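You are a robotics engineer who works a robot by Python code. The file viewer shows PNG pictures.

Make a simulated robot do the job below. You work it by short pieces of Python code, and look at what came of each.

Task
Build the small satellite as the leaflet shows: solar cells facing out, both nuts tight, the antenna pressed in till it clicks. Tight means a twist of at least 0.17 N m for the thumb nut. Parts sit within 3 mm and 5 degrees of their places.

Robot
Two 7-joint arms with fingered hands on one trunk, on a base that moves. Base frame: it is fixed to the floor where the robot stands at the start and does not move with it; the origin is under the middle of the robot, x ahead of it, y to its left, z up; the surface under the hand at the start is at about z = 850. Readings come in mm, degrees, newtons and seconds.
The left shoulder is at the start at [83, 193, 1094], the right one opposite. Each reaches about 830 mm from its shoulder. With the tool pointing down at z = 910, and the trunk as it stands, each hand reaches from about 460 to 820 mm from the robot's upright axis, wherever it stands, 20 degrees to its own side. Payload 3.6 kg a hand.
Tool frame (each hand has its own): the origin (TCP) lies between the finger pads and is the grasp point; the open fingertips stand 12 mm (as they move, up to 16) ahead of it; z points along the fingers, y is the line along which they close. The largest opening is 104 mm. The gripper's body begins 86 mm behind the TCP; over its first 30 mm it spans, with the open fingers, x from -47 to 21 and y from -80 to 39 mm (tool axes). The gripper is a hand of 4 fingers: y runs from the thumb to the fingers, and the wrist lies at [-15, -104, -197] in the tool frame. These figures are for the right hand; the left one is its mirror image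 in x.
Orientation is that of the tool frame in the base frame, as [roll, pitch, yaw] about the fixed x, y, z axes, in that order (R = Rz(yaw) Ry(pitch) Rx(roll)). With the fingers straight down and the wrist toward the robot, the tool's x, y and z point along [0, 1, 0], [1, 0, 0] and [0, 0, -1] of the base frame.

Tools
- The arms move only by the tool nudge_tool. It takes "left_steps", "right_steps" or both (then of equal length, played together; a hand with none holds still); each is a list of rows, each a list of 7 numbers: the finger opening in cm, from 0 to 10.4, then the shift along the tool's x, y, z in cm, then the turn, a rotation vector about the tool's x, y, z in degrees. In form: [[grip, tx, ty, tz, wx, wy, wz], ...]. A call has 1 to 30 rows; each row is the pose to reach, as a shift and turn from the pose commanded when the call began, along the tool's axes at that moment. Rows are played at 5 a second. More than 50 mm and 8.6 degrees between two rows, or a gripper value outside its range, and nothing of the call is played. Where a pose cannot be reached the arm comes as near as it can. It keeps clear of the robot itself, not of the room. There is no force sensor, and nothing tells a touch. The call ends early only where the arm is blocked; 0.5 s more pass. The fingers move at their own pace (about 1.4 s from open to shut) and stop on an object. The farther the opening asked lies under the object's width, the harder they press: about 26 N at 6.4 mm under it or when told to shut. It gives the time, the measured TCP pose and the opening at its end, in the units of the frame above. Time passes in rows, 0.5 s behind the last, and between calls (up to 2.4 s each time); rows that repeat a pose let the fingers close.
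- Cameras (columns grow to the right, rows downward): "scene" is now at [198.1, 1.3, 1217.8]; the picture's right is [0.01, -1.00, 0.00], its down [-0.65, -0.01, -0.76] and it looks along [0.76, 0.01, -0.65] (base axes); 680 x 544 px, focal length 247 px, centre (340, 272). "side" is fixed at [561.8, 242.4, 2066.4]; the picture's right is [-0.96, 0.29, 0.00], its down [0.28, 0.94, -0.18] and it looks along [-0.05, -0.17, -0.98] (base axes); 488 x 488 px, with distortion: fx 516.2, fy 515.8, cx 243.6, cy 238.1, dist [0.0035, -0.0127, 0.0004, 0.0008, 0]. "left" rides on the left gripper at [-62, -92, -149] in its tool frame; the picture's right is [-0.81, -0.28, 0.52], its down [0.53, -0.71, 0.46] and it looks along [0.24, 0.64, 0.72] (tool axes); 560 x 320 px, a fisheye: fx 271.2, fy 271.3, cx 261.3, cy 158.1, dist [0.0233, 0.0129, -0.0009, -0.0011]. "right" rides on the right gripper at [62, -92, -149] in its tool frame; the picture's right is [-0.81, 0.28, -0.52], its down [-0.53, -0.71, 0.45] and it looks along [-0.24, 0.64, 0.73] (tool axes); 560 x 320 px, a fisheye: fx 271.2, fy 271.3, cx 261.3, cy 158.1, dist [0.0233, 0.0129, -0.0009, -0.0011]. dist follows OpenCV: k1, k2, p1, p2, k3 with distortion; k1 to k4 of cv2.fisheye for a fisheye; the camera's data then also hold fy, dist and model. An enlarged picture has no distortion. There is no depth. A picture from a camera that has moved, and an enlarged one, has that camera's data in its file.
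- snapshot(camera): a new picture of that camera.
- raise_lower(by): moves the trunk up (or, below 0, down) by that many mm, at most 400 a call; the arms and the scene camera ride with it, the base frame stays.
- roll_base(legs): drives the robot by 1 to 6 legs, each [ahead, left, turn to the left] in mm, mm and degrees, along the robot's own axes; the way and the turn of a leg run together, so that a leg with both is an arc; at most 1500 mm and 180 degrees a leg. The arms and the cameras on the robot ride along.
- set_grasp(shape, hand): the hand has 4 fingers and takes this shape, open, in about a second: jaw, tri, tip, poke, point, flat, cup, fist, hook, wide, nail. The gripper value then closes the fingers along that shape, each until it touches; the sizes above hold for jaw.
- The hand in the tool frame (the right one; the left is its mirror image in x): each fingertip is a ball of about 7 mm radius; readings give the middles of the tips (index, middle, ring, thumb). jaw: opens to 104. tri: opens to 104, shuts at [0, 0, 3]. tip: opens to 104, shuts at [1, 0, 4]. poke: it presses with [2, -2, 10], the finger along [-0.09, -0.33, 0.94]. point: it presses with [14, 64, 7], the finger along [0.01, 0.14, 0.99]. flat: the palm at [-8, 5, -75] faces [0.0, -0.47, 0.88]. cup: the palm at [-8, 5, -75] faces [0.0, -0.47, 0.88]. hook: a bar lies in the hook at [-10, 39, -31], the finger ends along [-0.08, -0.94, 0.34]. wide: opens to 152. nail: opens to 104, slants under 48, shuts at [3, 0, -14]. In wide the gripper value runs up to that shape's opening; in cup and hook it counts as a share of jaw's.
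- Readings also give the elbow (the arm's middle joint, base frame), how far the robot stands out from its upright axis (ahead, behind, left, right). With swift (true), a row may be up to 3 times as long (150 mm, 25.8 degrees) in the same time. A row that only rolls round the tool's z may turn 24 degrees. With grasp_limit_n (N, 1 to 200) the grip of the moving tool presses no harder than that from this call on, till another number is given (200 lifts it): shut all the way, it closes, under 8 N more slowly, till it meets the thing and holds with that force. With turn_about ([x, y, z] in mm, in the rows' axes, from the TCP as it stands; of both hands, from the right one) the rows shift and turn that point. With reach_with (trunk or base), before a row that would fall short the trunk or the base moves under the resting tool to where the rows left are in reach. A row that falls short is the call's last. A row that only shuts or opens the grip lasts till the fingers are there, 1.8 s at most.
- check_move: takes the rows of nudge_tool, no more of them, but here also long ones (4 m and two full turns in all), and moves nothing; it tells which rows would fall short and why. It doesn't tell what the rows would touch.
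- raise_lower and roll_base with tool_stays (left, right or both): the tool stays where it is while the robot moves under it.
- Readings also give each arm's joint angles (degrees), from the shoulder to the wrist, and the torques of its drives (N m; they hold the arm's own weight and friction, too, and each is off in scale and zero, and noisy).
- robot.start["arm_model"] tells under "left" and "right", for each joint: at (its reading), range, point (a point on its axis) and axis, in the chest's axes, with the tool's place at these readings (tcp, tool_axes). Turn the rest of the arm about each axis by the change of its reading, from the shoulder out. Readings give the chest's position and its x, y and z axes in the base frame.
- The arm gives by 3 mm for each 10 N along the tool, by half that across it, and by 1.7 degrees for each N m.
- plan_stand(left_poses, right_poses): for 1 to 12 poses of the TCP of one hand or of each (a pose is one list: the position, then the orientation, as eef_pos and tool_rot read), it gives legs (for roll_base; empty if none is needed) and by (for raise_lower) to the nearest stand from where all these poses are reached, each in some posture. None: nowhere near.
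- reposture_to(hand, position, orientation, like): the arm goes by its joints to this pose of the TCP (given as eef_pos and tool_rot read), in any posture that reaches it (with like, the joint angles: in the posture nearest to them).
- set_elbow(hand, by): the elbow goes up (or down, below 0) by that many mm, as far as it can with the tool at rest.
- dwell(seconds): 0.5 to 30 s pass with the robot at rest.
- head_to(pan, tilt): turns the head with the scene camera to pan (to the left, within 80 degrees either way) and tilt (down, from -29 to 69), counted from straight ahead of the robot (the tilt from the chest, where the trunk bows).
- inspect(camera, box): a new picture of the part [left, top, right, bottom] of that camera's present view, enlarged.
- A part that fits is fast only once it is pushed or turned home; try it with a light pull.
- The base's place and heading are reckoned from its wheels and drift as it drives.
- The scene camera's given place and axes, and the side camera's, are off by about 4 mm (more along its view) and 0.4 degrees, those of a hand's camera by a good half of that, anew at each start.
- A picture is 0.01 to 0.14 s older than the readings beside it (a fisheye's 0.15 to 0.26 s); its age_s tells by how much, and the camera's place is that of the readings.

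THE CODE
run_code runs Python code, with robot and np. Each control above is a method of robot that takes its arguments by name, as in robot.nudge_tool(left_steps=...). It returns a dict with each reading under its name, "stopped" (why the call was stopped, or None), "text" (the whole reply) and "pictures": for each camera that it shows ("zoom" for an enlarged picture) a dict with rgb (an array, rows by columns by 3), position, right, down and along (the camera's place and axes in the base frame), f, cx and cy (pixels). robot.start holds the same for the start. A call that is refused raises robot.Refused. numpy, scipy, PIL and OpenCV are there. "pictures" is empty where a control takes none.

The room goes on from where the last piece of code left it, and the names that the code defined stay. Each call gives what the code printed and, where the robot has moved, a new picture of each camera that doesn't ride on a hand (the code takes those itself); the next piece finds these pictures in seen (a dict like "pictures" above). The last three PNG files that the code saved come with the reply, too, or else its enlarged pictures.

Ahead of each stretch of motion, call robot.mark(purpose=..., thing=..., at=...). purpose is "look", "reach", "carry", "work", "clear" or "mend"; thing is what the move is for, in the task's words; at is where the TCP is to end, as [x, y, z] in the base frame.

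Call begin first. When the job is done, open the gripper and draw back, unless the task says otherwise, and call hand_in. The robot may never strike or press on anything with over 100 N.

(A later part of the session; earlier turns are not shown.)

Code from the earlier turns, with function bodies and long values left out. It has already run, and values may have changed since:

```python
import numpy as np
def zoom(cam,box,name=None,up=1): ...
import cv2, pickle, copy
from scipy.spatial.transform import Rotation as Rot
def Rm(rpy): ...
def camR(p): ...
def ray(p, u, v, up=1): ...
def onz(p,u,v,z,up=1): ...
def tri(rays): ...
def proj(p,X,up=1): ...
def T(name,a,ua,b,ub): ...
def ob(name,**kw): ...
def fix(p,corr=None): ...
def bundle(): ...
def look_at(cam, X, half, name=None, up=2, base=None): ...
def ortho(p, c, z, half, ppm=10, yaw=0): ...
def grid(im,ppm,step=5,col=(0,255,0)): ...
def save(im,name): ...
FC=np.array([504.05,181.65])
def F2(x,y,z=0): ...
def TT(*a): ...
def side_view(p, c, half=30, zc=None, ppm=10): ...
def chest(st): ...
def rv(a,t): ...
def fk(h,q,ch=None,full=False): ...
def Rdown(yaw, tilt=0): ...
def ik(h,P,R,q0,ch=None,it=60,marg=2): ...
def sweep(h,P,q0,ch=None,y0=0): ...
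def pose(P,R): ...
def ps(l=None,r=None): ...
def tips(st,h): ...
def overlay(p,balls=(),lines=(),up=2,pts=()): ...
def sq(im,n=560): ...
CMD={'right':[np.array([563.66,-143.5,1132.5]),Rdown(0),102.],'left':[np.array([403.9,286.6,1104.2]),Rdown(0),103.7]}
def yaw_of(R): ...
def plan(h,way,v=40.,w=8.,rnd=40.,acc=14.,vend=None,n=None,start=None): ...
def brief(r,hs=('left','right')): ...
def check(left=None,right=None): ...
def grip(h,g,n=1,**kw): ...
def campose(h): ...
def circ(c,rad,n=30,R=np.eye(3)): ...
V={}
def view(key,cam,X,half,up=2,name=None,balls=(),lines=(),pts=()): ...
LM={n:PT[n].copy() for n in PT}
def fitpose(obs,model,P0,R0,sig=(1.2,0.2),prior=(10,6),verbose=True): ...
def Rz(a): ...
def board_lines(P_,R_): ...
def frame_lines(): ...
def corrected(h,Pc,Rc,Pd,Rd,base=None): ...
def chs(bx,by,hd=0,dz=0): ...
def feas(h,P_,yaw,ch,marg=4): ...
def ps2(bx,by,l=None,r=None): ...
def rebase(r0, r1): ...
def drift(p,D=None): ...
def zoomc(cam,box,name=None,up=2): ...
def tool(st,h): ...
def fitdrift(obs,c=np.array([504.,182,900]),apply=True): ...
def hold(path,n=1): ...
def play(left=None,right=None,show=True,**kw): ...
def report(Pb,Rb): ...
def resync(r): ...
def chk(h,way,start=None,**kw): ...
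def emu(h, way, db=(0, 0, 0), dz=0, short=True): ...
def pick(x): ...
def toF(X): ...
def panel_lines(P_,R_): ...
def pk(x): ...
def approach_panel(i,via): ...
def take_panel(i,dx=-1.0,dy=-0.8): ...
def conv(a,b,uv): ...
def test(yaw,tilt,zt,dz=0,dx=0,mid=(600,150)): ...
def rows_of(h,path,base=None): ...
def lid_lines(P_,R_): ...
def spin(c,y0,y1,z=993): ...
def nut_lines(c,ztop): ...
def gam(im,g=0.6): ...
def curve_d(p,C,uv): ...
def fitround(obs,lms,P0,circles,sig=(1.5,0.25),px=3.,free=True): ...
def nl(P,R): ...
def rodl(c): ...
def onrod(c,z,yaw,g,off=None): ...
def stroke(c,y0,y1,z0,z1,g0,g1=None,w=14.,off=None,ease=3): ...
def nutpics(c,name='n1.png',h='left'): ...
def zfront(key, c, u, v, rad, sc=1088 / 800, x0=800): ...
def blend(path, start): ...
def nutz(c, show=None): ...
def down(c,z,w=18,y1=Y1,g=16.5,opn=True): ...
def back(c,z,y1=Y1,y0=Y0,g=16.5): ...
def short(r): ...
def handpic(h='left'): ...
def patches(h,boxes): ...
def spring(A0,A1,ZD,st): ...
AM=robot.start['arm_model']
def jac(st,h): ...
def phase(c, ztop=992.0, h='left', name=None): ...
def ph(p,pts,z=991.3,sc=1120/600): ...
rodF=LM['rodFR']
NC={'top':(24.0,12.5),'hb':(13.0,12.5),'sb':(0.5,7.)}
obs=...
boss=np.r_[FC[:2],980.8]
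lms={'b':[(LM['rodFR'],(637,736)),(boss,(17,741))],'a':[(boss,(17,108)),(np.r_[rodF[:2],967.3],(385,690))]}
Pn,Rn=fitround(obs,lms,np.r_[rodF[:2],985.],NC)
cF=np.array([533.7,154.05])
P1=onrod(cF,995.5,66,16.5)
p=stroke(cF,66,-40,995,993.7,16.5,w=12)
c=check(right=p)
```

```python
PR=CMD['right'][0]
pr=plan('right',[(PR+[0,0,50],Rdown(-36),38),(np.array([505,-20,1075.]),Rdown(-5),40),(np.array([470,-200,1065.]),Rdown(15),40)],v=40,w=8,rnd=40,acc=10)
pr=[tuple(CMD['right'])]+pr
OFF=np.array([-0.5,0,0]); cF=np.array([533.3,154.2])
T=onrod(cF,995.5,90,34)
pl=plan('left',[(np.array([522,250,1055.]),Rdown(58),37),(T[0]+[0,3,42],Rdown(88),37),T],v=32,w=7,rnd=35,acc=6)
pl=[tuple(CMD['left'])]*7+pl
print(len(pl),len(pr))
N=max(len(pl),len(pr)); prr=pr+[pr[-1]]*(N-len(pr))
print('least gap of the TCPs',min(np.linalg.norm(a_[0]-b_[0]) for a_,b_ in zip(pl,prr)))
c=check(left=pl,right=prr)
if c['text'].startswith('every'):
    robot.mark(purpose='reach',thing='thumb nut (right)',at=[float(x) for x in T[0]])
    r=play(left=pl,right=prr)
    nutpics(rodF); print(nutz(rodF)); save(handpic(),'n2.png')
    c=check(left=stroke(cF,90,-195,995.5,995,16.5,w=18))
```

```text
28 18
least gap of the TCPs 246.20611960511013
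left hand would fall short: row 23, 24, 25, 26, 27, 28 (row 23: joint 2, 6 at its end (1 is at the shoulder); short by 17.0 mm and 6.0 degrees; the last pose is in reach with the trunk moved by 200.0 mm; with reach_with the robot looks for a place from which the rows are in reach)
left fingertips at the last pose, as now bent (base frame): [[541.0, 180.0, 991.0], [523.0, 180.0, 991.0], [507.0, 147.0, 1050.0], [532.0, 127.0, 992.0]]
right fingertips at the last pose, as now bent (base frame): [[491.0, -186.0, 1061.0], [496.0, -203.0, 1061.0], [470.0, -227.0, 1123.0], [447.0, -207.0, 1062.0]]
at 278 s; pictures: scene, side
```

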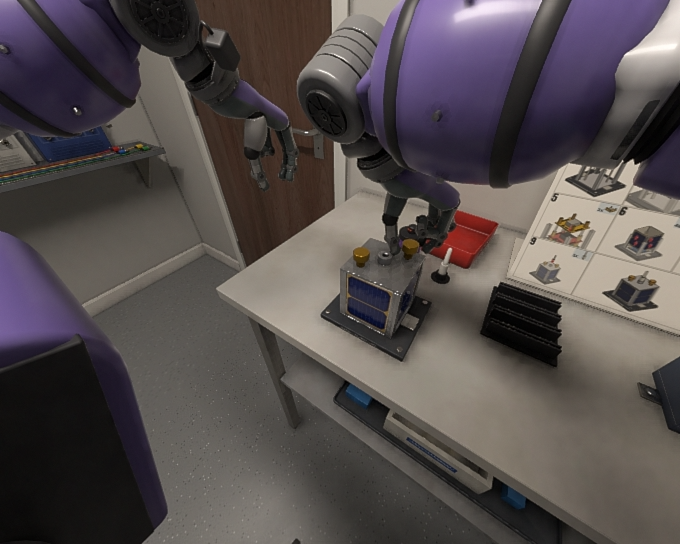

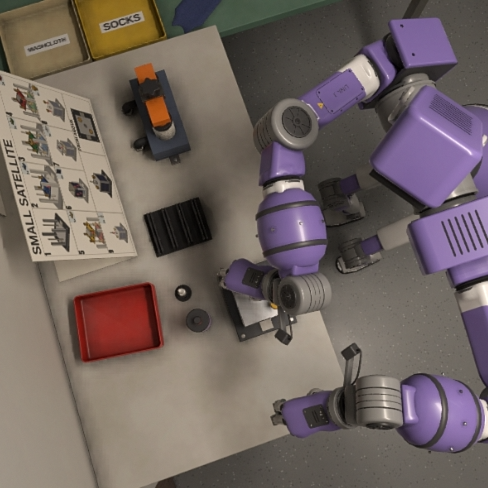

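```python
def quiet(**k):
    import io,contextlib
    with contextlib.redirect_stdout(io.StringIO()): c=check(**k)
    return c['text'].split('\n')[0][:230]
prs=[pr[3],pr[8],pr[-1]]
for y0 in (80,70,60,50):
    T=onrod(cF,992,y0,34)
    pl=plan('left',[(np.array([522,250,1055.]),Rdown(y0*0.65),37),(T[0]+[0,3,42],Rdown(y0-2),37),T],v=32,w=7,rnd=35,acc=6)
    L=[tuple(CMD['left'])]*3+pl; print(y0,quiet(left=L,right=prs+[pr[-1]]*(len(L)-3)))
for y1 in (-120,-150,-170,-190):
    T=onrod(cF,992,55,34)
    pl=plan('left',[(np.array([522,250,1055.]),Rdown(35),37),(T[0]+[0,3,42],Rdown(53),37),T],v=32,w=7,rnd=35,acc=6)
    L=[tuple(CMD['left'])]*3+pl[2::3]+[T]+stroke(cF,55,y1,992,992,16.5,w=18); print(y1,len(L),quiet(left=L,right=prs+[pr[-1]]*(len(L)-3)))
```

```text
80 left hand would fall short: row 18, 19, 20, 21, 22, 23 (row 18: joint 2, 6 at its end (1 is at the shoulder); short by 6.0 mm and 1.0 degrees; the last pose is in reach with the trunk moved by 200.0 mm; with reach_with the robot l
70 left hand would fall short: row 17, 18, 19, 20, 21 (row 17: joint 2, 6 at its end (1 is at the shoulder); short by 6.0 mm and 1.0 degrees; the last pose is in reach with the trunk moved by 150.0 mm; with reach_with the robot looks
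60 every row is in reach
50 every row is in reach
-120 22 every row is in reach
-150 23 every row is in reach
-170 24 left hand would fall short: row 22, 23, 24 (row 22: joint 2 at its end (1 is at the shoulder); short by 2.0 mm and 8.0 degrees; the last pose is in reach with the trunk moved by -50.0 mm; with reach_with the robot looks for a plac
-190 26 left hand would fall short: row 23, 24, 25, 26 (row 23: joint 2 at its end (1 is at the shoulder); short by 1.0 mm and 14.0 degrees; the last pose is in reach with the trunk moved by -50.0 mm; with reach_with the robot looks for a
at 278 s; pictures: scene, side
```

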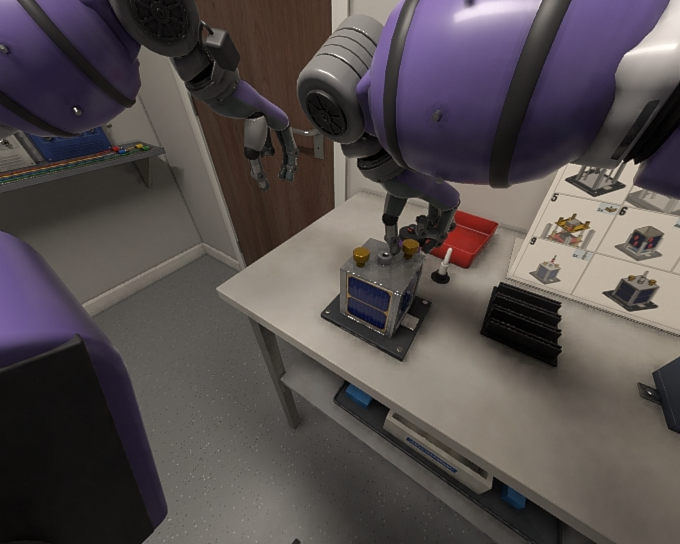

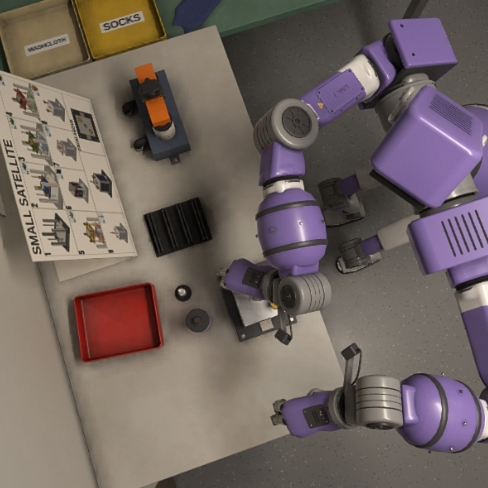

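```python
Y0,Y1=58,-155
T=onrod(cF,995.5,Y0,34)
pl=plan('left',[(np.array([522,250,1055.]),Rdown(38),37),(T[0]+[0,3,42],Rdown(Y0-2),37),T],v=32,w=7,rnd=35,acc=6)
pl=[tuple(CMD['left'])]*7+pl
N=max(len(pl),len(pr)); prr=pr+[pr[-1]]*(N-len(pr))
print(N,'least gap of the TCPs',min(np.linalg.norm(a_[0]-b_[0]) for a_,b_ in zip(pl,prr)))
c=check(left=pl,right=prr)
if c['text'].startswith('every'):
    robot.mark(purpose='reach',thing='thumb nut (right)',at=[float(x) for x in T[0]])
    r=play(left=pl,right=prr)
    nutpics(rodF); print(nutz(rodF)); save(handpic(),'n2.png')
    c=check(left=stroke(cF,Y0,Y1,995.5,995,16.5,w=18))
```

```text
24 least gap of the TCPs 246.20611960511013
every row is in reach
left fingertips at the last pose, as now bent (base frame): [[554.0, 171.0, 991.0], [538.0, 181.0, 991.0], [507.0, 161.0, 1050.0], [518.0, 131.0, 992.0]]
right fingertips at the last pose, as now bent (base frame): [[491.0, -186.0, 1061.0], [496.0, -203.0, 1061.0], [470.0, -227.0, 1123.0], [447.0, -207.0, 1062.0]]
t 283.0 stopped: None | base [27.3, 6.4, 0.1] chest [93.9, 5.3, 1108.3]
  left [532.09 155.05 996.33] yaw 58.2 err [-0.79  0.58  0.83] [0.05 0.08 0.19] grip 35.0 
    tips [[-9.6, 23.4, 4.3], [8.3, 25.5, 4.2], [25.5, -7.2, -55.4], [0.4, -26.0, 3.7]] 
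    q [-32.2, 146.8, 78.2, 111.5, 82.5, -109.9, 129.6] elbow [363.9, 345.1, 1206.6] 
    tq [14.32, 0.49, 7.17, -1.15, -0.69, -0.36, 0.08]
  right [ 469.26 -200.44 1064.63] yaw 14.9 err [-0.74 -0.44 -0.37] [ 0.22 -0.05 -0.11] grip 38.3 
    tips [[9.2, 27.1, 4.3], [-9.2, 27.1, 4.7], [-24.8, -6.4, -56.2], [-0.4, -27.7, 2.7]] 
    q [147.6, 70.4, -81.5, 128.6, -89.6, 83.0, -134.2] elbow [230.1, -470.1, 1156.3] 
    tq [10.76, -3.72, 5.63, -1.97, -0.43, -0.49, 0.07]
[972.45 972.5  972.2  972.25 972.25]
left hand would fall short: row 15 (row 15: joint 2 at its end (1 is at the shoulder); short by 2.0 mm and 7.0 degrees; another posture of the arm reaches the last pose; with reach_with the robot looks for a place from which the rows are in reach)
left fingertips at the last pose, as now bent (base frame): [[507.0, 151.0, 991.0], [514.0, 135.0, 991.0], [550.0, 134.0, 1050.0], [556.0, 164.0, 992.0]]
at 283 s; pictures: scene, side, n1.png, n2.png
```

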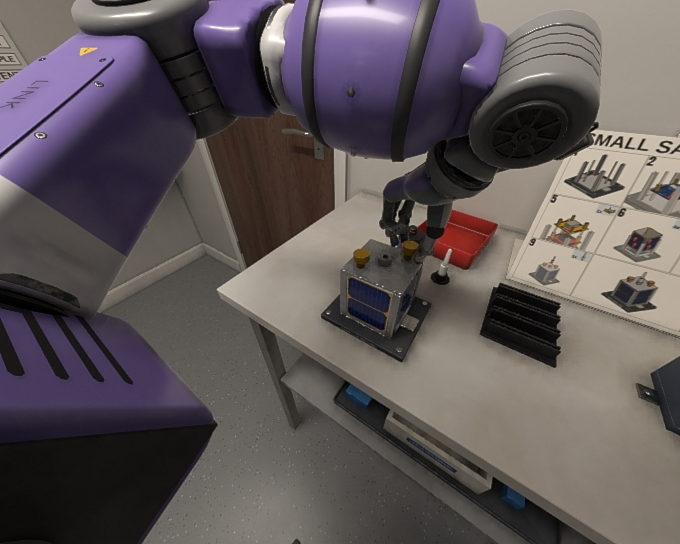

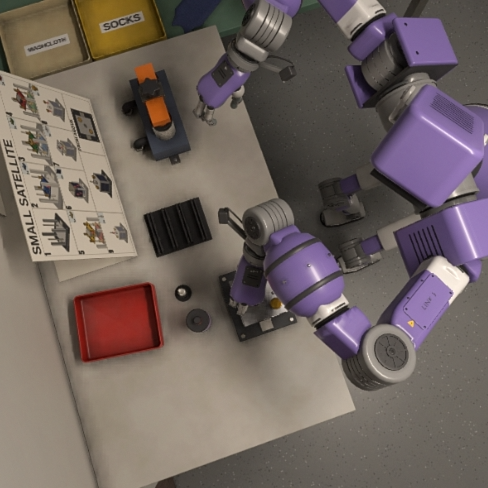

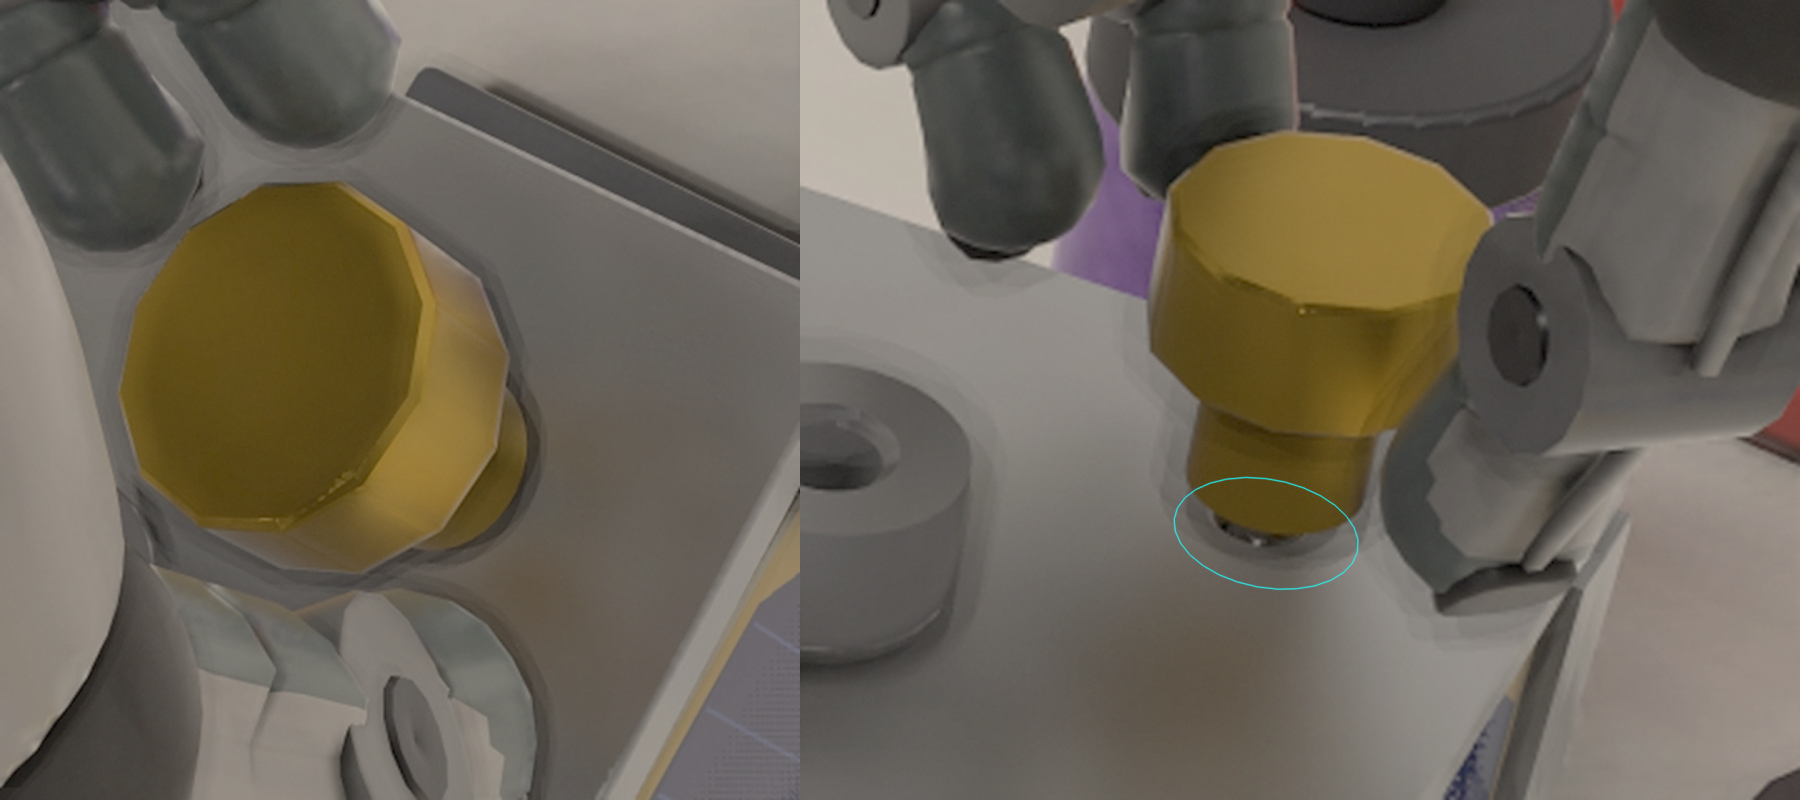

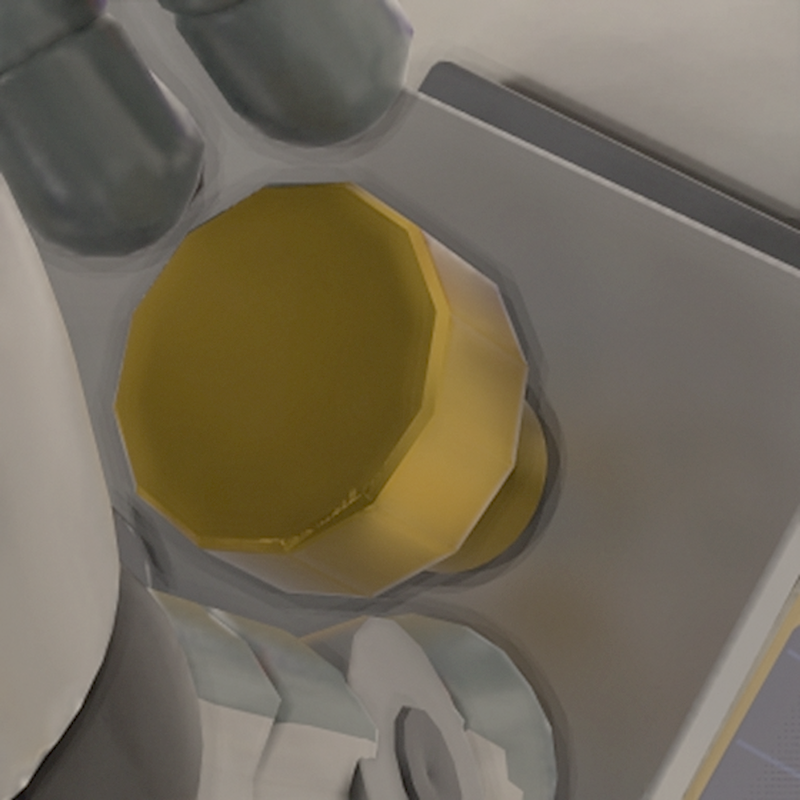

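```python
cF=np.array([534.0,153.4])
for Y1 in (-150,-145,-140,-135):
    t_=quiet(left=stroke(cF,Y0,Y1,995.5,992,16.5,w=18,ease=2.5)); print(Y1,t_)
    if t_.startswith('every'): break
Y1+=2
robot.mark(purpose='work',thing='thumb nut (right)',at=[534.,153.4,992.])
r=play(left=[onrod(cF,995.3,Y0,29),onrod(cF,995.3,Y0,16.5)],show=False,grasp_limit_n=24); short(r)
ztool=995.0; zs=[]
for k in range(2):
    r=down(cF,ztool,y1=Y1); short(r)
    if r['stopped']: break
    hp=handpic()
    ztool=max(ztool-0.57,992.)
    r=back(cF,ztool,y1=Y1,y0=Y0); short(r); z=nutz(rodF); print(z); zs.append(np.median(z))
    if r['stopped']: break
nutpics(rodF); save(np.hstack([hp,handpic()]),'n2.png')
```

```text
-150 left hand would fall short: row 14 (row 14: joint 2 at its end (1 is at the shoulder); short by 2.0 mm and 3.0 degrees; another posture of the arm reaches the last pose; with reach_with the robot looks for a place from which the r
-145 every row is in reach
t 284.3 None err [-2.69 -0.21 -0.17] yaw 58.1 grip 21.7 [[-9.3, 14.8, 3.7], [9.3, 15.2, 2.5], [24.9, -7.3, -57.6], [0.4, -18.2, 1.7]] q [-32.2, 146.9, 79.3, 111.3, 82.6, -110.8, 129.3]
t 288.6 None err [1.39 0.75 0.09] yaw -142.7 grip 37.0 [[-8.7, 24.8, 4.5], [9.0, 24.9, 3.6], [24.6, -7.3, -55.8], [-0.4, -26.1, 3.4]] q [-45.2, 145.8, 87.4, 70.1, 134.7, -105.7, -99.2]
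t 292.5 None err [-0.89 -0.32  0.9 ] yaw 58.2 grip 19.1 [[-8.4, 15.3, 2.4], [9.2, 15.1, 2.3], [25.6, -6.3, -60.4], [-0.4, -16.6, 1.9]] q [-34.1, 146.9, 80.3, 111.3, 81.3, -111.4, 129.5]
[972.05 972.   972.   971.95 972.05]
t 296.8 None err [ 0.29  0.05 -0.54] yaw -143.2 grip 35.5 [[-8.7, 25.2, 4.1], [9.2, 25.1, 4.2], [25.2, -7.0, -56.2], [0.0, -26.4, 2.4]] q [-45.0, 145.9, 87.7, 70.3, 134.7, -106.0, -98.9]
t 300.8 None err [-0.89 -0.32 -0.43] yaw 58.1 grip 17.6 [[-9.5, 14.2, 3.9], [8.1, 14.7, 3.1], [24.7, -7.6, -60.3], [-1.2, -17.3, 3.7]] q [-33.9, 146.9, 80.8, 111.1, 81.5, -111.8, 129.2]
[971.45 971.65 971.7  971.6  971.65]
at 301 s; pictures: scene, side, n1.png, n2.png
```

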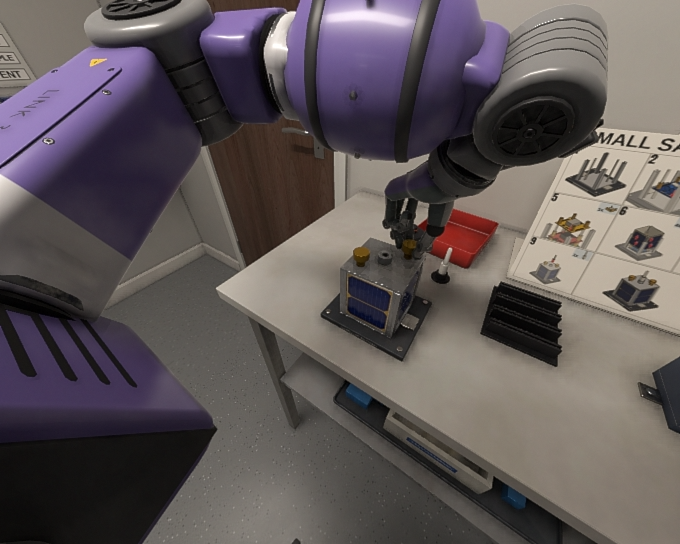

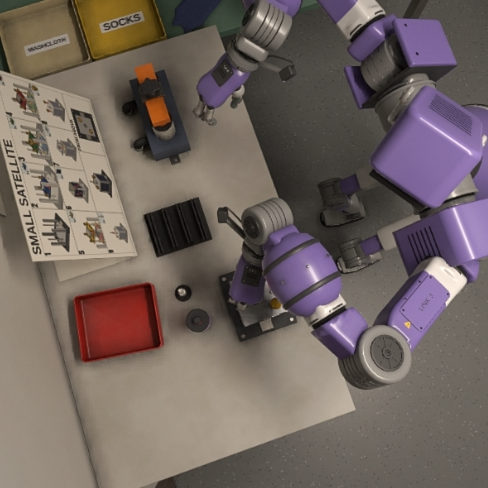

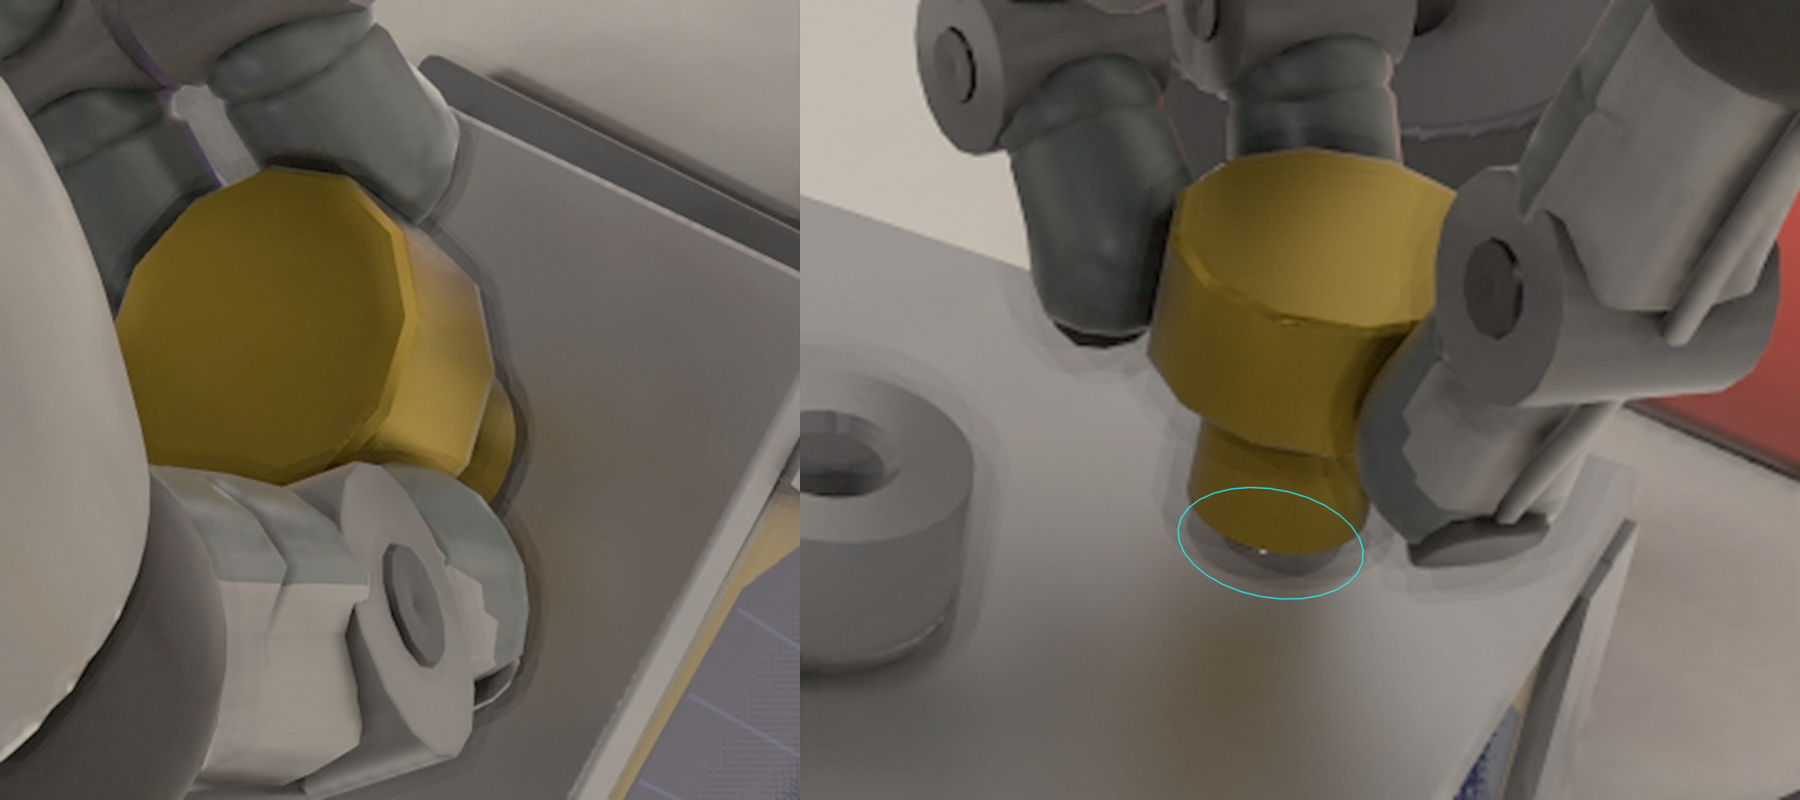

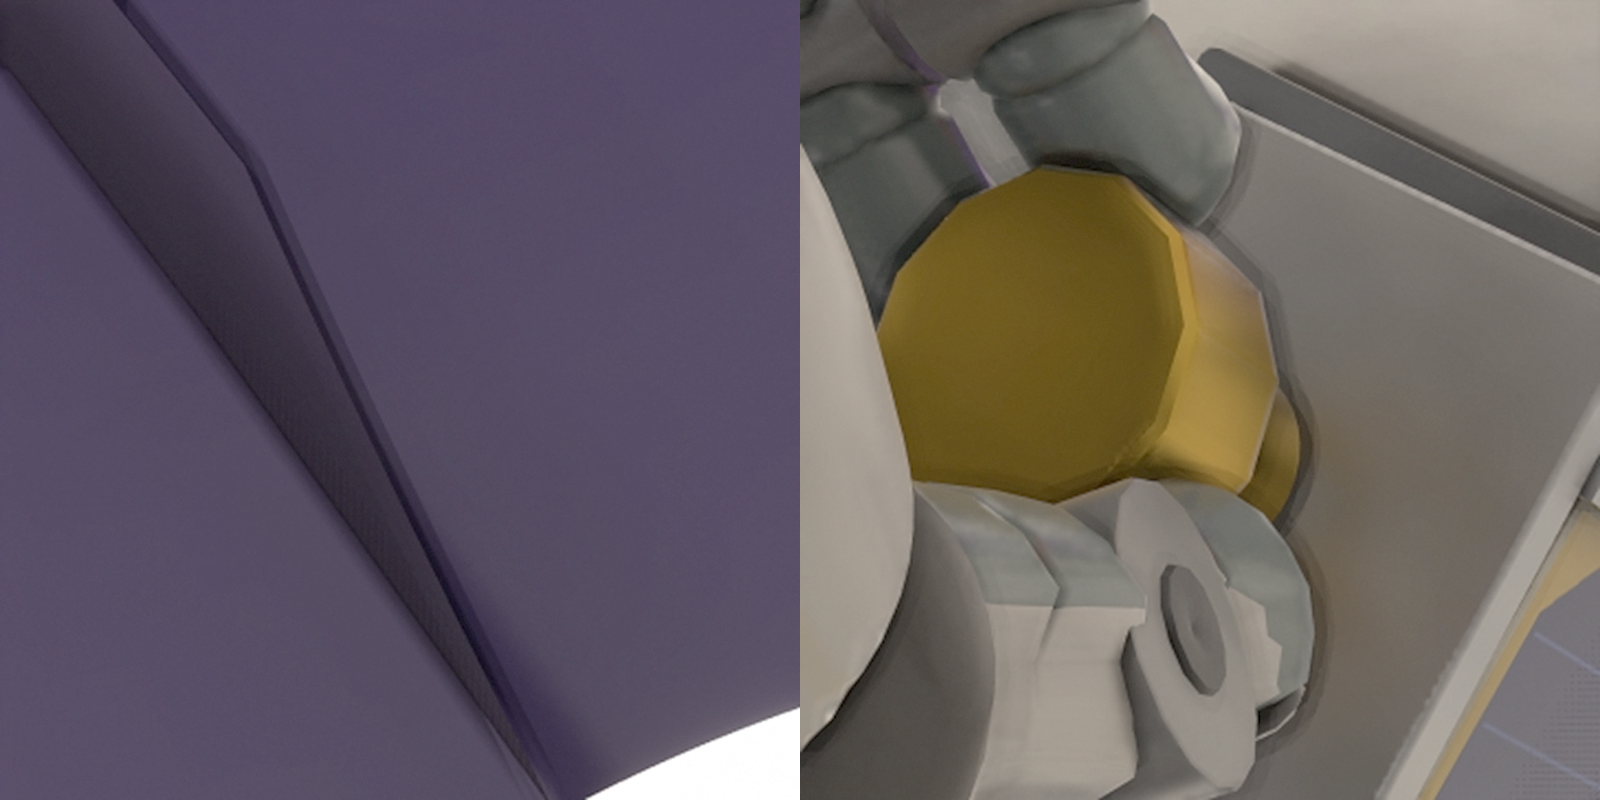

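```python
def camgap(q,h='left'):
    m=AM[h]; T=np.eye(4); pt=[]
    for i in range(7):
        a=np.array(m['axis'][i]); a/=np.linalg.norm(a); p=np.array(m['point'][i]); pt.append(T[:3,:3]@p+T[:3,3])
        Q=Rot.from_rotvec(a*np.radians(q[i]-m['at'][i])).as_matrix(); D=np.eye(4); D[:3,:3]=Q; D[:3,3]=p-Q@p; T=T@D
        if i==4: a5=T[:3,:3]@a
    Rt=T[:3,:3]@np.array(m['tool_axes']).T; tcp=T[:3,:3]@np.array(m['tcp'])+T[:3,3]; cam=tcp+Rt@[-62,-92,-149]
    d=cam-pt[5]; return round(float(d@a5),1),round(float(np.linalg.norm(np.cross(d,a5))),1)
for nme,q in (('NL-140',[-32.8,131.0,71.8,88.6,142.2,-97.9,-100.0]),('NL-150',[-28.2,136.1,63.1,86.5,145.1,-100.0,-111.6]),('NL-176',[-30.0,142.1,65.5,85.3,139.1,-110.1,-129.9]),('NL-195',[-30.1,144.9,66.6,87.7,132.7,-115.3,-144.4]),('FR-143',[-45.2,145.8,87.4,70.1,134.7,-105.7,-99.2])):
    print(nme,camgap(q))
for q6 in (-90,-98,-106):
    print(q6,[(q7,camgap([0,0,0,0,0,q6,q7])[1]) for q7 in range(-20,-150,-15)])
for yy in (-100,-115,-130,-143): print(yy, robot.check_move(left_steps=rows_of('left',stroke(cF,Y0,yy,994,994,16.5,w=18)))['text'][:200])
```

```text
NL-140 (78.2, 47.9)
NL-150 (71.6, 57.3)
NL-176 (59.9, 69.5)
NL-195 (46.2, 79.2)
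FR-143 (82.7, 39.6)
-90 [(-20, 80.4), (-35, 69.6), (-50, 57.8), (-65, 48.5), (-80, 46.3), (-95, 52.7), (-110, 63.8), (-125, 75.4), (-140, 84.8)]
-98 [(-20, 76.8), (-35, 64.1), (-50, 49.9), (-65, 38.0), (-80, 35.0), (-95, 43.5), (-110, 57.3), (-125, 71.0), (-140, 82.0)]
-106 [(-20, 73.3), (-35, 59.1), (-50, 42.7), (-65, 27.5), (-80, 23.0), (-95, 34.8), (-110, 51.3), (-125, 66.8), (-140, 79.2)]
-100 every row is in reach
left fingertips at the last pose, as now bent (base frame): [[523.0, 141.0, 990.0], [539.0, 137.0, 991.0], [560.0, 155.0, 1054.0], [536.0, 170.0, 991.0]]
-115 every row is in reach
left fingertips at the last pose, as now bent (base frame): [[520.0, 144.0, 990.0], [535.0, 136.0, 991.0], [559.0, 149.0, 1054.0], [540.0, 169.0, 991.0]]
-130 every row is in reach
left fingertips at the last pose, as now bent (base frame): [[518.0, 148.0, 990.0], [530.0, 136.0, 991.0], [557.0, 142.0, 1054.0], [544.0, 166.0, 991.0]]
-143 every row is in reach
left fingertips at the last pose, as now bent (base frame): [[517.0, 151.0, 990.0], [526.0, 137.0, 991.0], [554.0, 137.0, 1054.0], [547.0, 164.0, 991.0]]
at 301 s; pictures: scene, side
```

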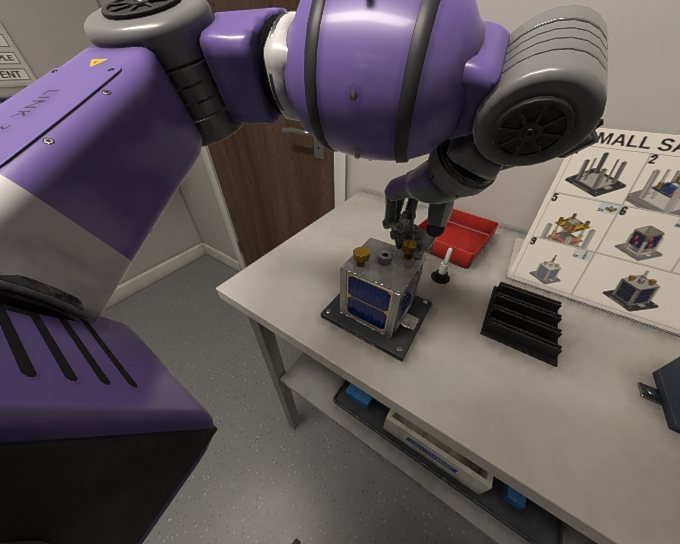

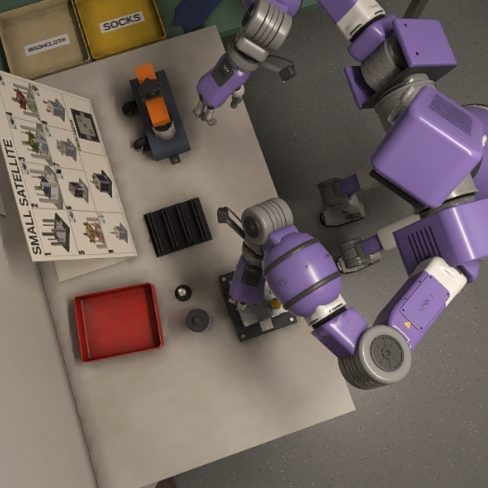

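```python
for k in range(4):
    r=down(cF,ztool,y1=Y1); short(r)
    if r['stopped']: break
    ztool=max(ztool-0.57,992.)
    r=back(cF,ztool,y1=Y1,y0=Y0); short(r); z=nutz(rodF); print(z); zs.append(np.median(z))
    if r['stopped']: break
print(zs); nutpics(rodF)
```

```text
t 305.1 None err [-0.21  0.05  0.33] yaw -142.8 grip 36.6 [[-9.1, 25.4, 4.1], [9.1, 24.8, 3.9], [25.1, -6.4, -55.4], [0.4, -25.8, 2.3]] q [-45.8, 145.8, 88.3, 70.2, 134.3, -106.0, -98.7]
t 309.0 None err [ 0.01 -0.12 -0.56] yaw 57.8 grip 19.8 [[-8.2, 15.5, 2.8], [9.1, 15.0, 2.5], [25.6, -7.0, -59.7], [0.0, -16.3, 1.9]] q [-34.1, 146.8, 80.6, 111.3, 81.1, -111.4, 129.2]
[971.   970.9  971.   971.   971.05]
t 313.3 None err [ 0.49 -0.65  1.6 ] yaw -142.8 grip 35.7 [[-9.6, 25.3, 4.0], [9.3, 24.4, 4.2], [24.6, -7.0, -56.5], [0.3, -26.4, 3.3]] q [-45.7, 145.6, 88.0, 70.5, 134.3, -105.6, -98.9]
t 317.2 None err [-0.49 -1.52 -0.49] yaw 57.8 grip 18.1 [[-8.6, 13.7, 3.4], [10.0, 14.9, 2.9], [25.3, -7.7, -60.6], [0.7, -17.4, 3.7]] q [-34.9, 146.7, 81.0, 111.5, 80.5, -111.6, 129.3]
[970.4  970.4  970.3  970.35 970.45]
t 321.5 None err [ 0.09  0.55 -1.43] yaw -143.0 grip 36.0 [[-8.2, 25.9, 3.5], [8.4, 25.7, 3.8], [25.0, -7.2, -55.9], [0.1, -24.8, 2.7]] q [-45.5, 145.8, 88.2, 70.3, 134.3, -106.2, -98.8]
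t 325.4 None err [-1.49 -1.32 -0.72] yaw 57.8 grip 21.6 [[-8.1, 16.0, 2.8], [8.8, 14.6, 3.1], [24.3, -6.9, -59.7], [-0.3, -16.8, 2.0]] q [-34.1, 146.8, 80.4, 111.7, 81.0, -111.4, 129.4]
[969.6  968.55 964.05 964.05 964.05]
t 329.6 None err [0.59 1.05 0.24] yaw -142.9 grip 35.6 [[-8.8, 25.0, 3.6], [9.0, 25.2, 4.2], [25.4, -6.8, -56.2], [0.2, -25.0, 3.4]] q [-45.1, 145.8, 87.3, 70.3, 134.7, -105.7, -99.1]
t 333.6 None err [-0.19 -1.92 -1.67] yaw 58.0 grip 19.7 [[-7.4, 16.0, 3.0], [9.4, 17.0, 2.4], [25.0, -6.6, -63.4], [0.0, -15.6, 1.8]] q [-33.7, 147.0, 80.1, 111.4, 81.5, -111.1, 129.6]
[964.05 964.05 964.05 964.05 964.05]
[np.float64(972.0), np.float64(971.65), np.float64(971.0), np.float64(970.4), np.float64(964.05), np.float64(964.05)]
at 334 s; pictures: scene, side, n1.png
```

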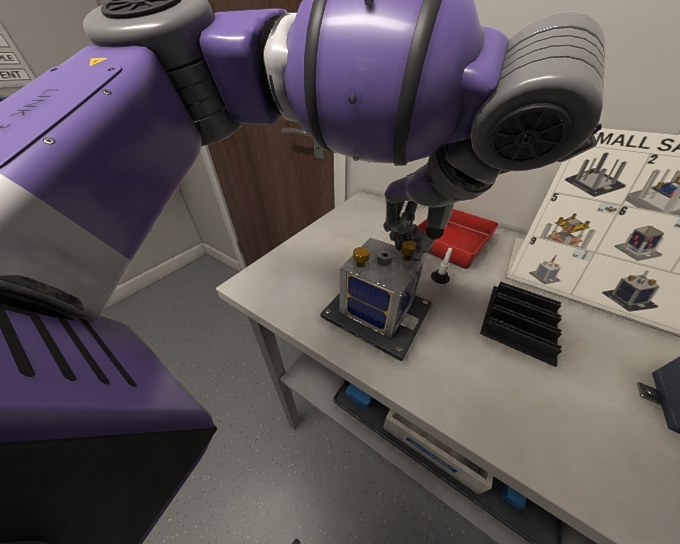

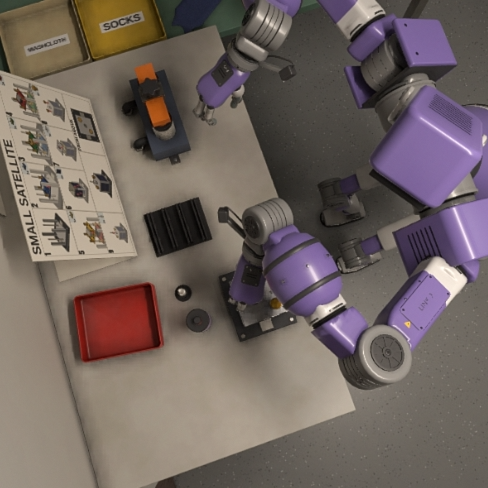

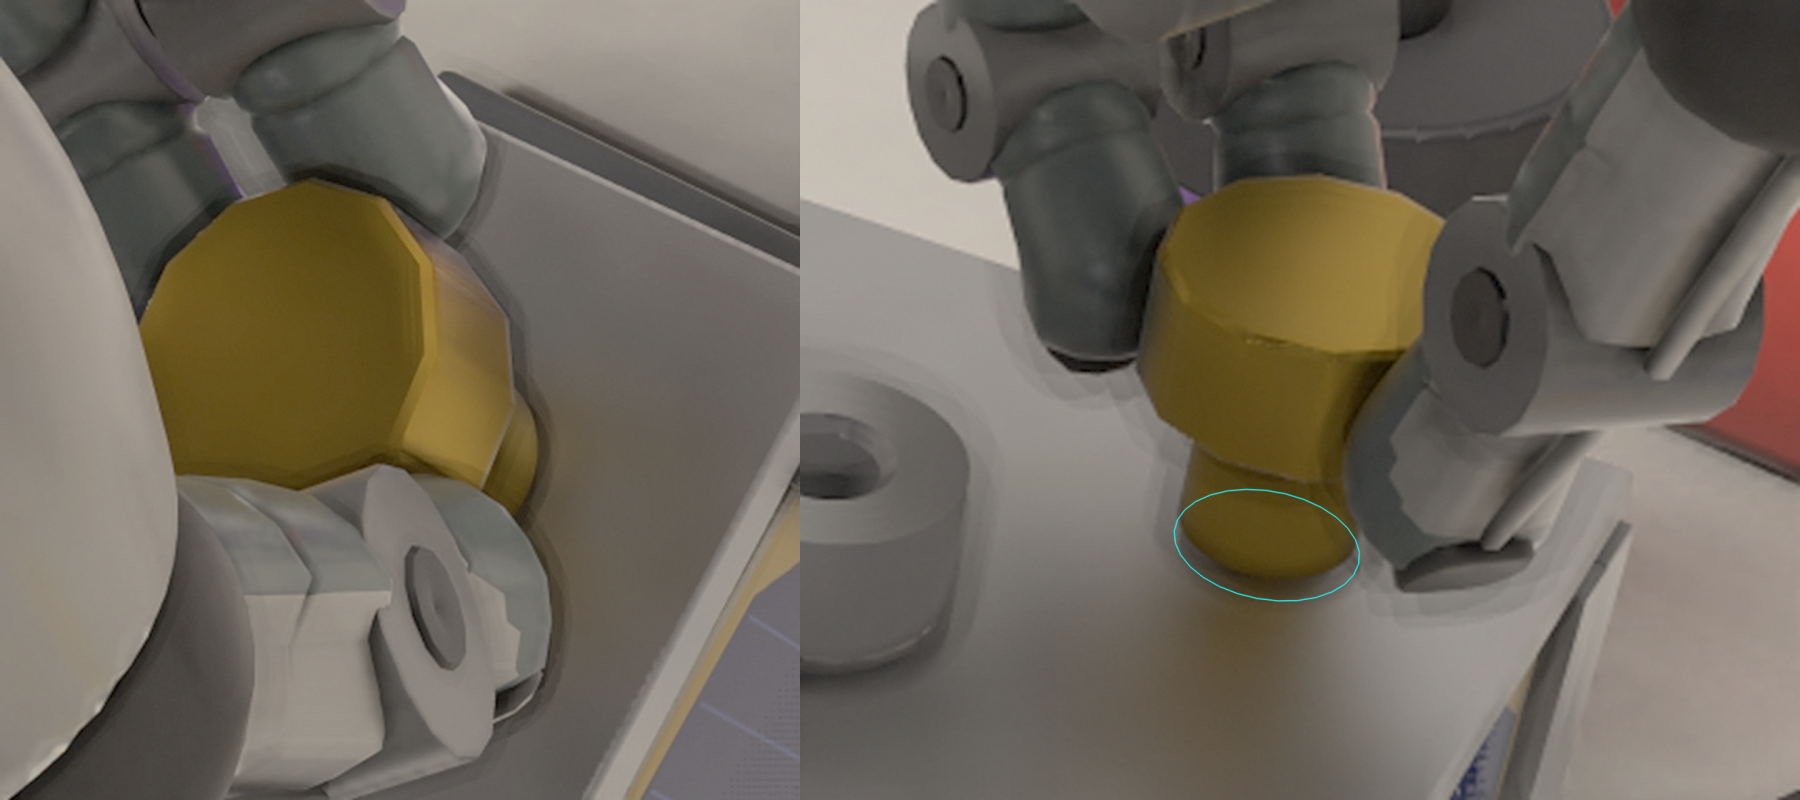

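```python
r=down(cF,992.0,y1=Y1,opn=False,w=17); short(r)
th=r['left_fingertips'][3]
if th[0]>-2.2:
    r=grip('left',36,show=False)
    r=back(cF,992.,y1=Y1,y0=Y0,g=14.5); short(r)
nutpics(rodF); h0=handpic(); Vh0=V['h']
```

```text
t 336.9 None err [-0.41  2.15 -2.11] yaw -142.9 grip 21.4 [[-8.9, 15.7, 3.0], [9.4, 17.0, 2.4], [24.8, -4.4, -66.4], [-1.4, -15.5, 1.4]] q [-46.3, 145.7, 88.5, 70.5, 133.6, -105.9, -98.8]
t 342.4 None err [ 0.41 -0.62  1.23] yaw 57.9 grip 17.3 [[-9.1, 12.7, 3.3], [9.4, 14.3, 3.3], [25.3, -7.0, -61.7], [-0.3, -16.6, 2.0]] q [-33.8, 146.7, 80.1, 111.5, 81.2, -110.9, 129.4]
at 342 s; pictures: scene, side, n1.png
```

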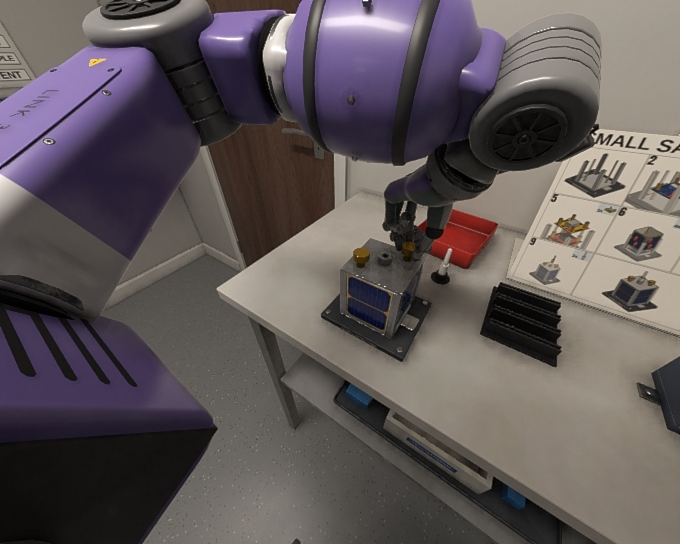

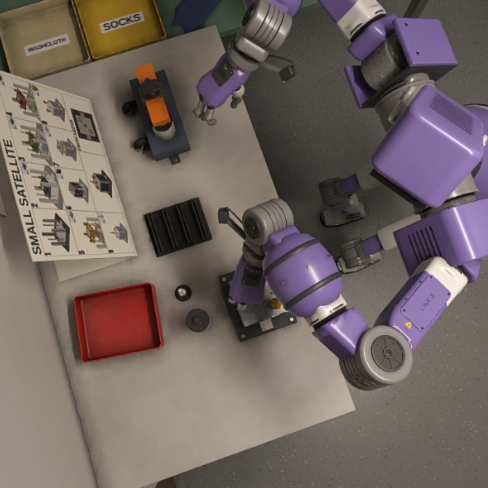

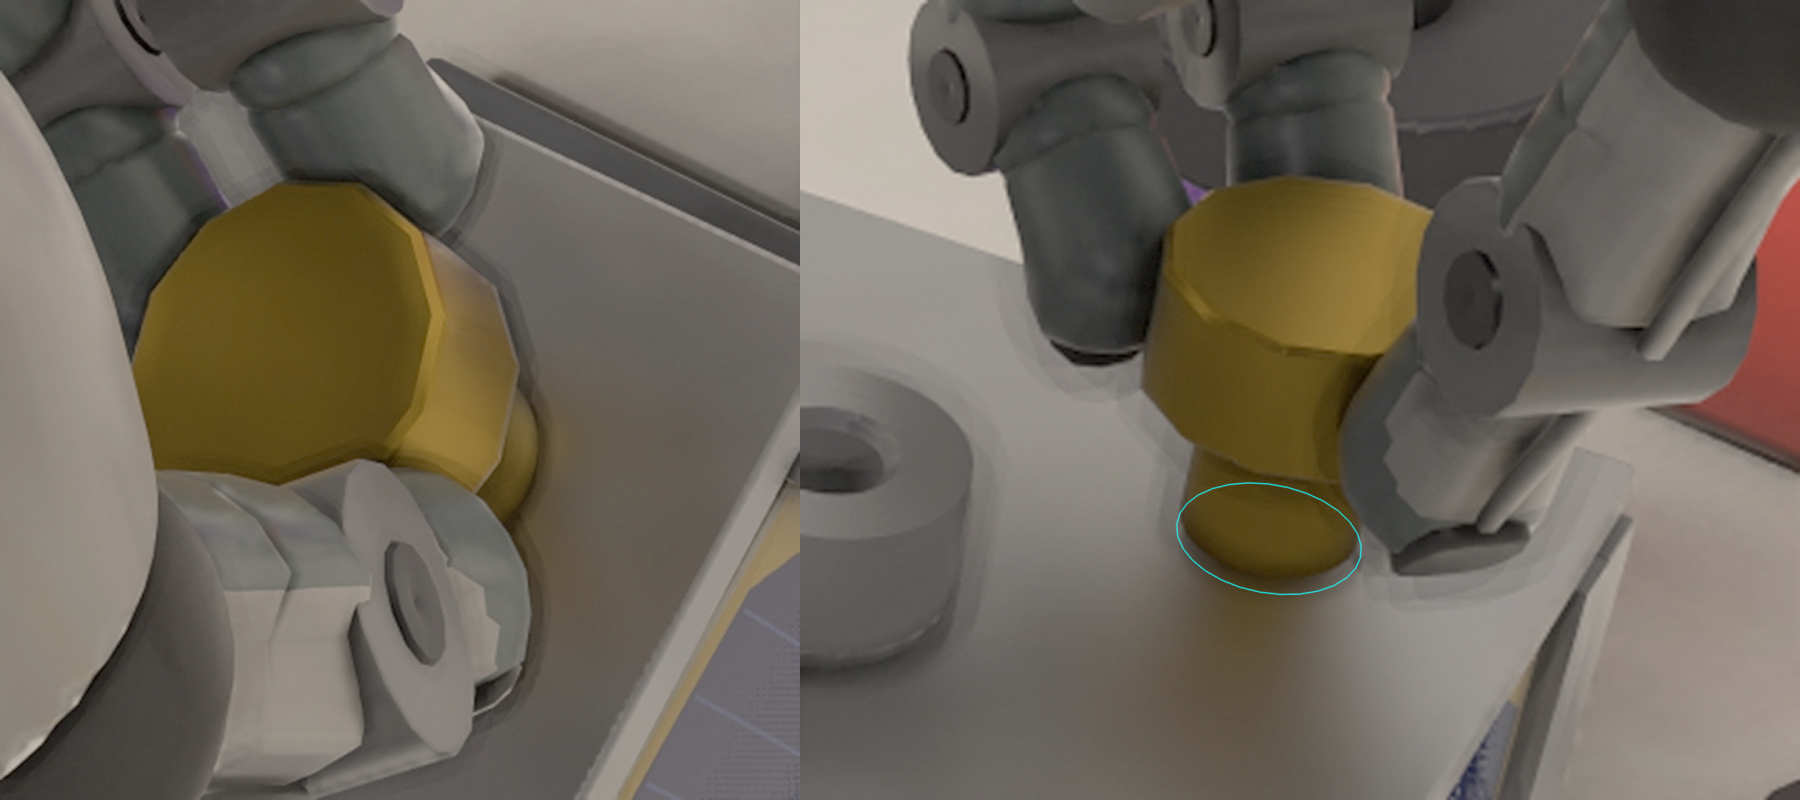

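```python
y=Y0; first=True
while y>Y1+5:
    y2=max(y-50,Y1); p=stroke(cF,y,y2,992.3,992.3,14.5,w=10,ease=1.5)
    r=play(left=p,show=False,**({'grasp_limit_n':200} if first else {})); first=False; short(r); y=y2
    if r['stopped'] or r['left_fingertips'][3][0]<-2.3: break
h1=handpic(); Vh1=V['h']; save(np.hstack([h0,h1]),'n2.png')
S0=robot.snapshot(camera='left')['pictures']['left']; save(cv2.resize(gam(S0['rgb'],0.8),None,fx=2.5,fy=2.5,interpolation=cv2.INTER_CUBIC),'n3.png')
nutpics(rodF)
```

```text
t 344.1 None err [ 0.46 -0.75  1.13] yaw 7.8 grip 16.9 [[-9.5, 13.4, 3.9], [7.6, 13.6, 4.1], [25.2, -4.4, -66.0], [-1.2, -18.4, 3.2]] q [-31.1, 129.8, 79.1, 124.2, 71.9, -82.9, 82.5]
t 345.7 None err [-0.14 -1.12  1.03] yaw -42.1 grip 18.0 [[-9.5, 13.4, 3.9], [8.8, 14.5, 2.8], [25.2, -4.4, -66.0], [0.2, -17.0, 1.8]] q [-35.9, 119.7, 82.2, 115.8, 94.8, -58.9, 15.7]
t 347.5 None err [-0.51 -0.63  0.53] yaw -92.1 grip 18.7 [[-9.5, 13.4, 3.2], [8.8, 14.5, 2.8], [25.2, -4.4, -66.0], [0.2, -17.0, 1.8]] q [-45.4, 128.1, 91.1, 93.2, 126.4, -75.7, -51.3]
t 349.2 None err [ 0.18 -0.36  0.93] yaw -142.0 grip 17.9 [[-8.6, 14.5, 4.1], [8.8, 14.5, 2.8], [25.2, -4.4, -66.0], [-0.5, -16.6, 2.4]] q [-44.1, 145.3, 86.4, 71.1, 135.5, -104.8, -98.3]
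at 349 s; pictures: scene, side, n2.png, n3.png, n1.png
```

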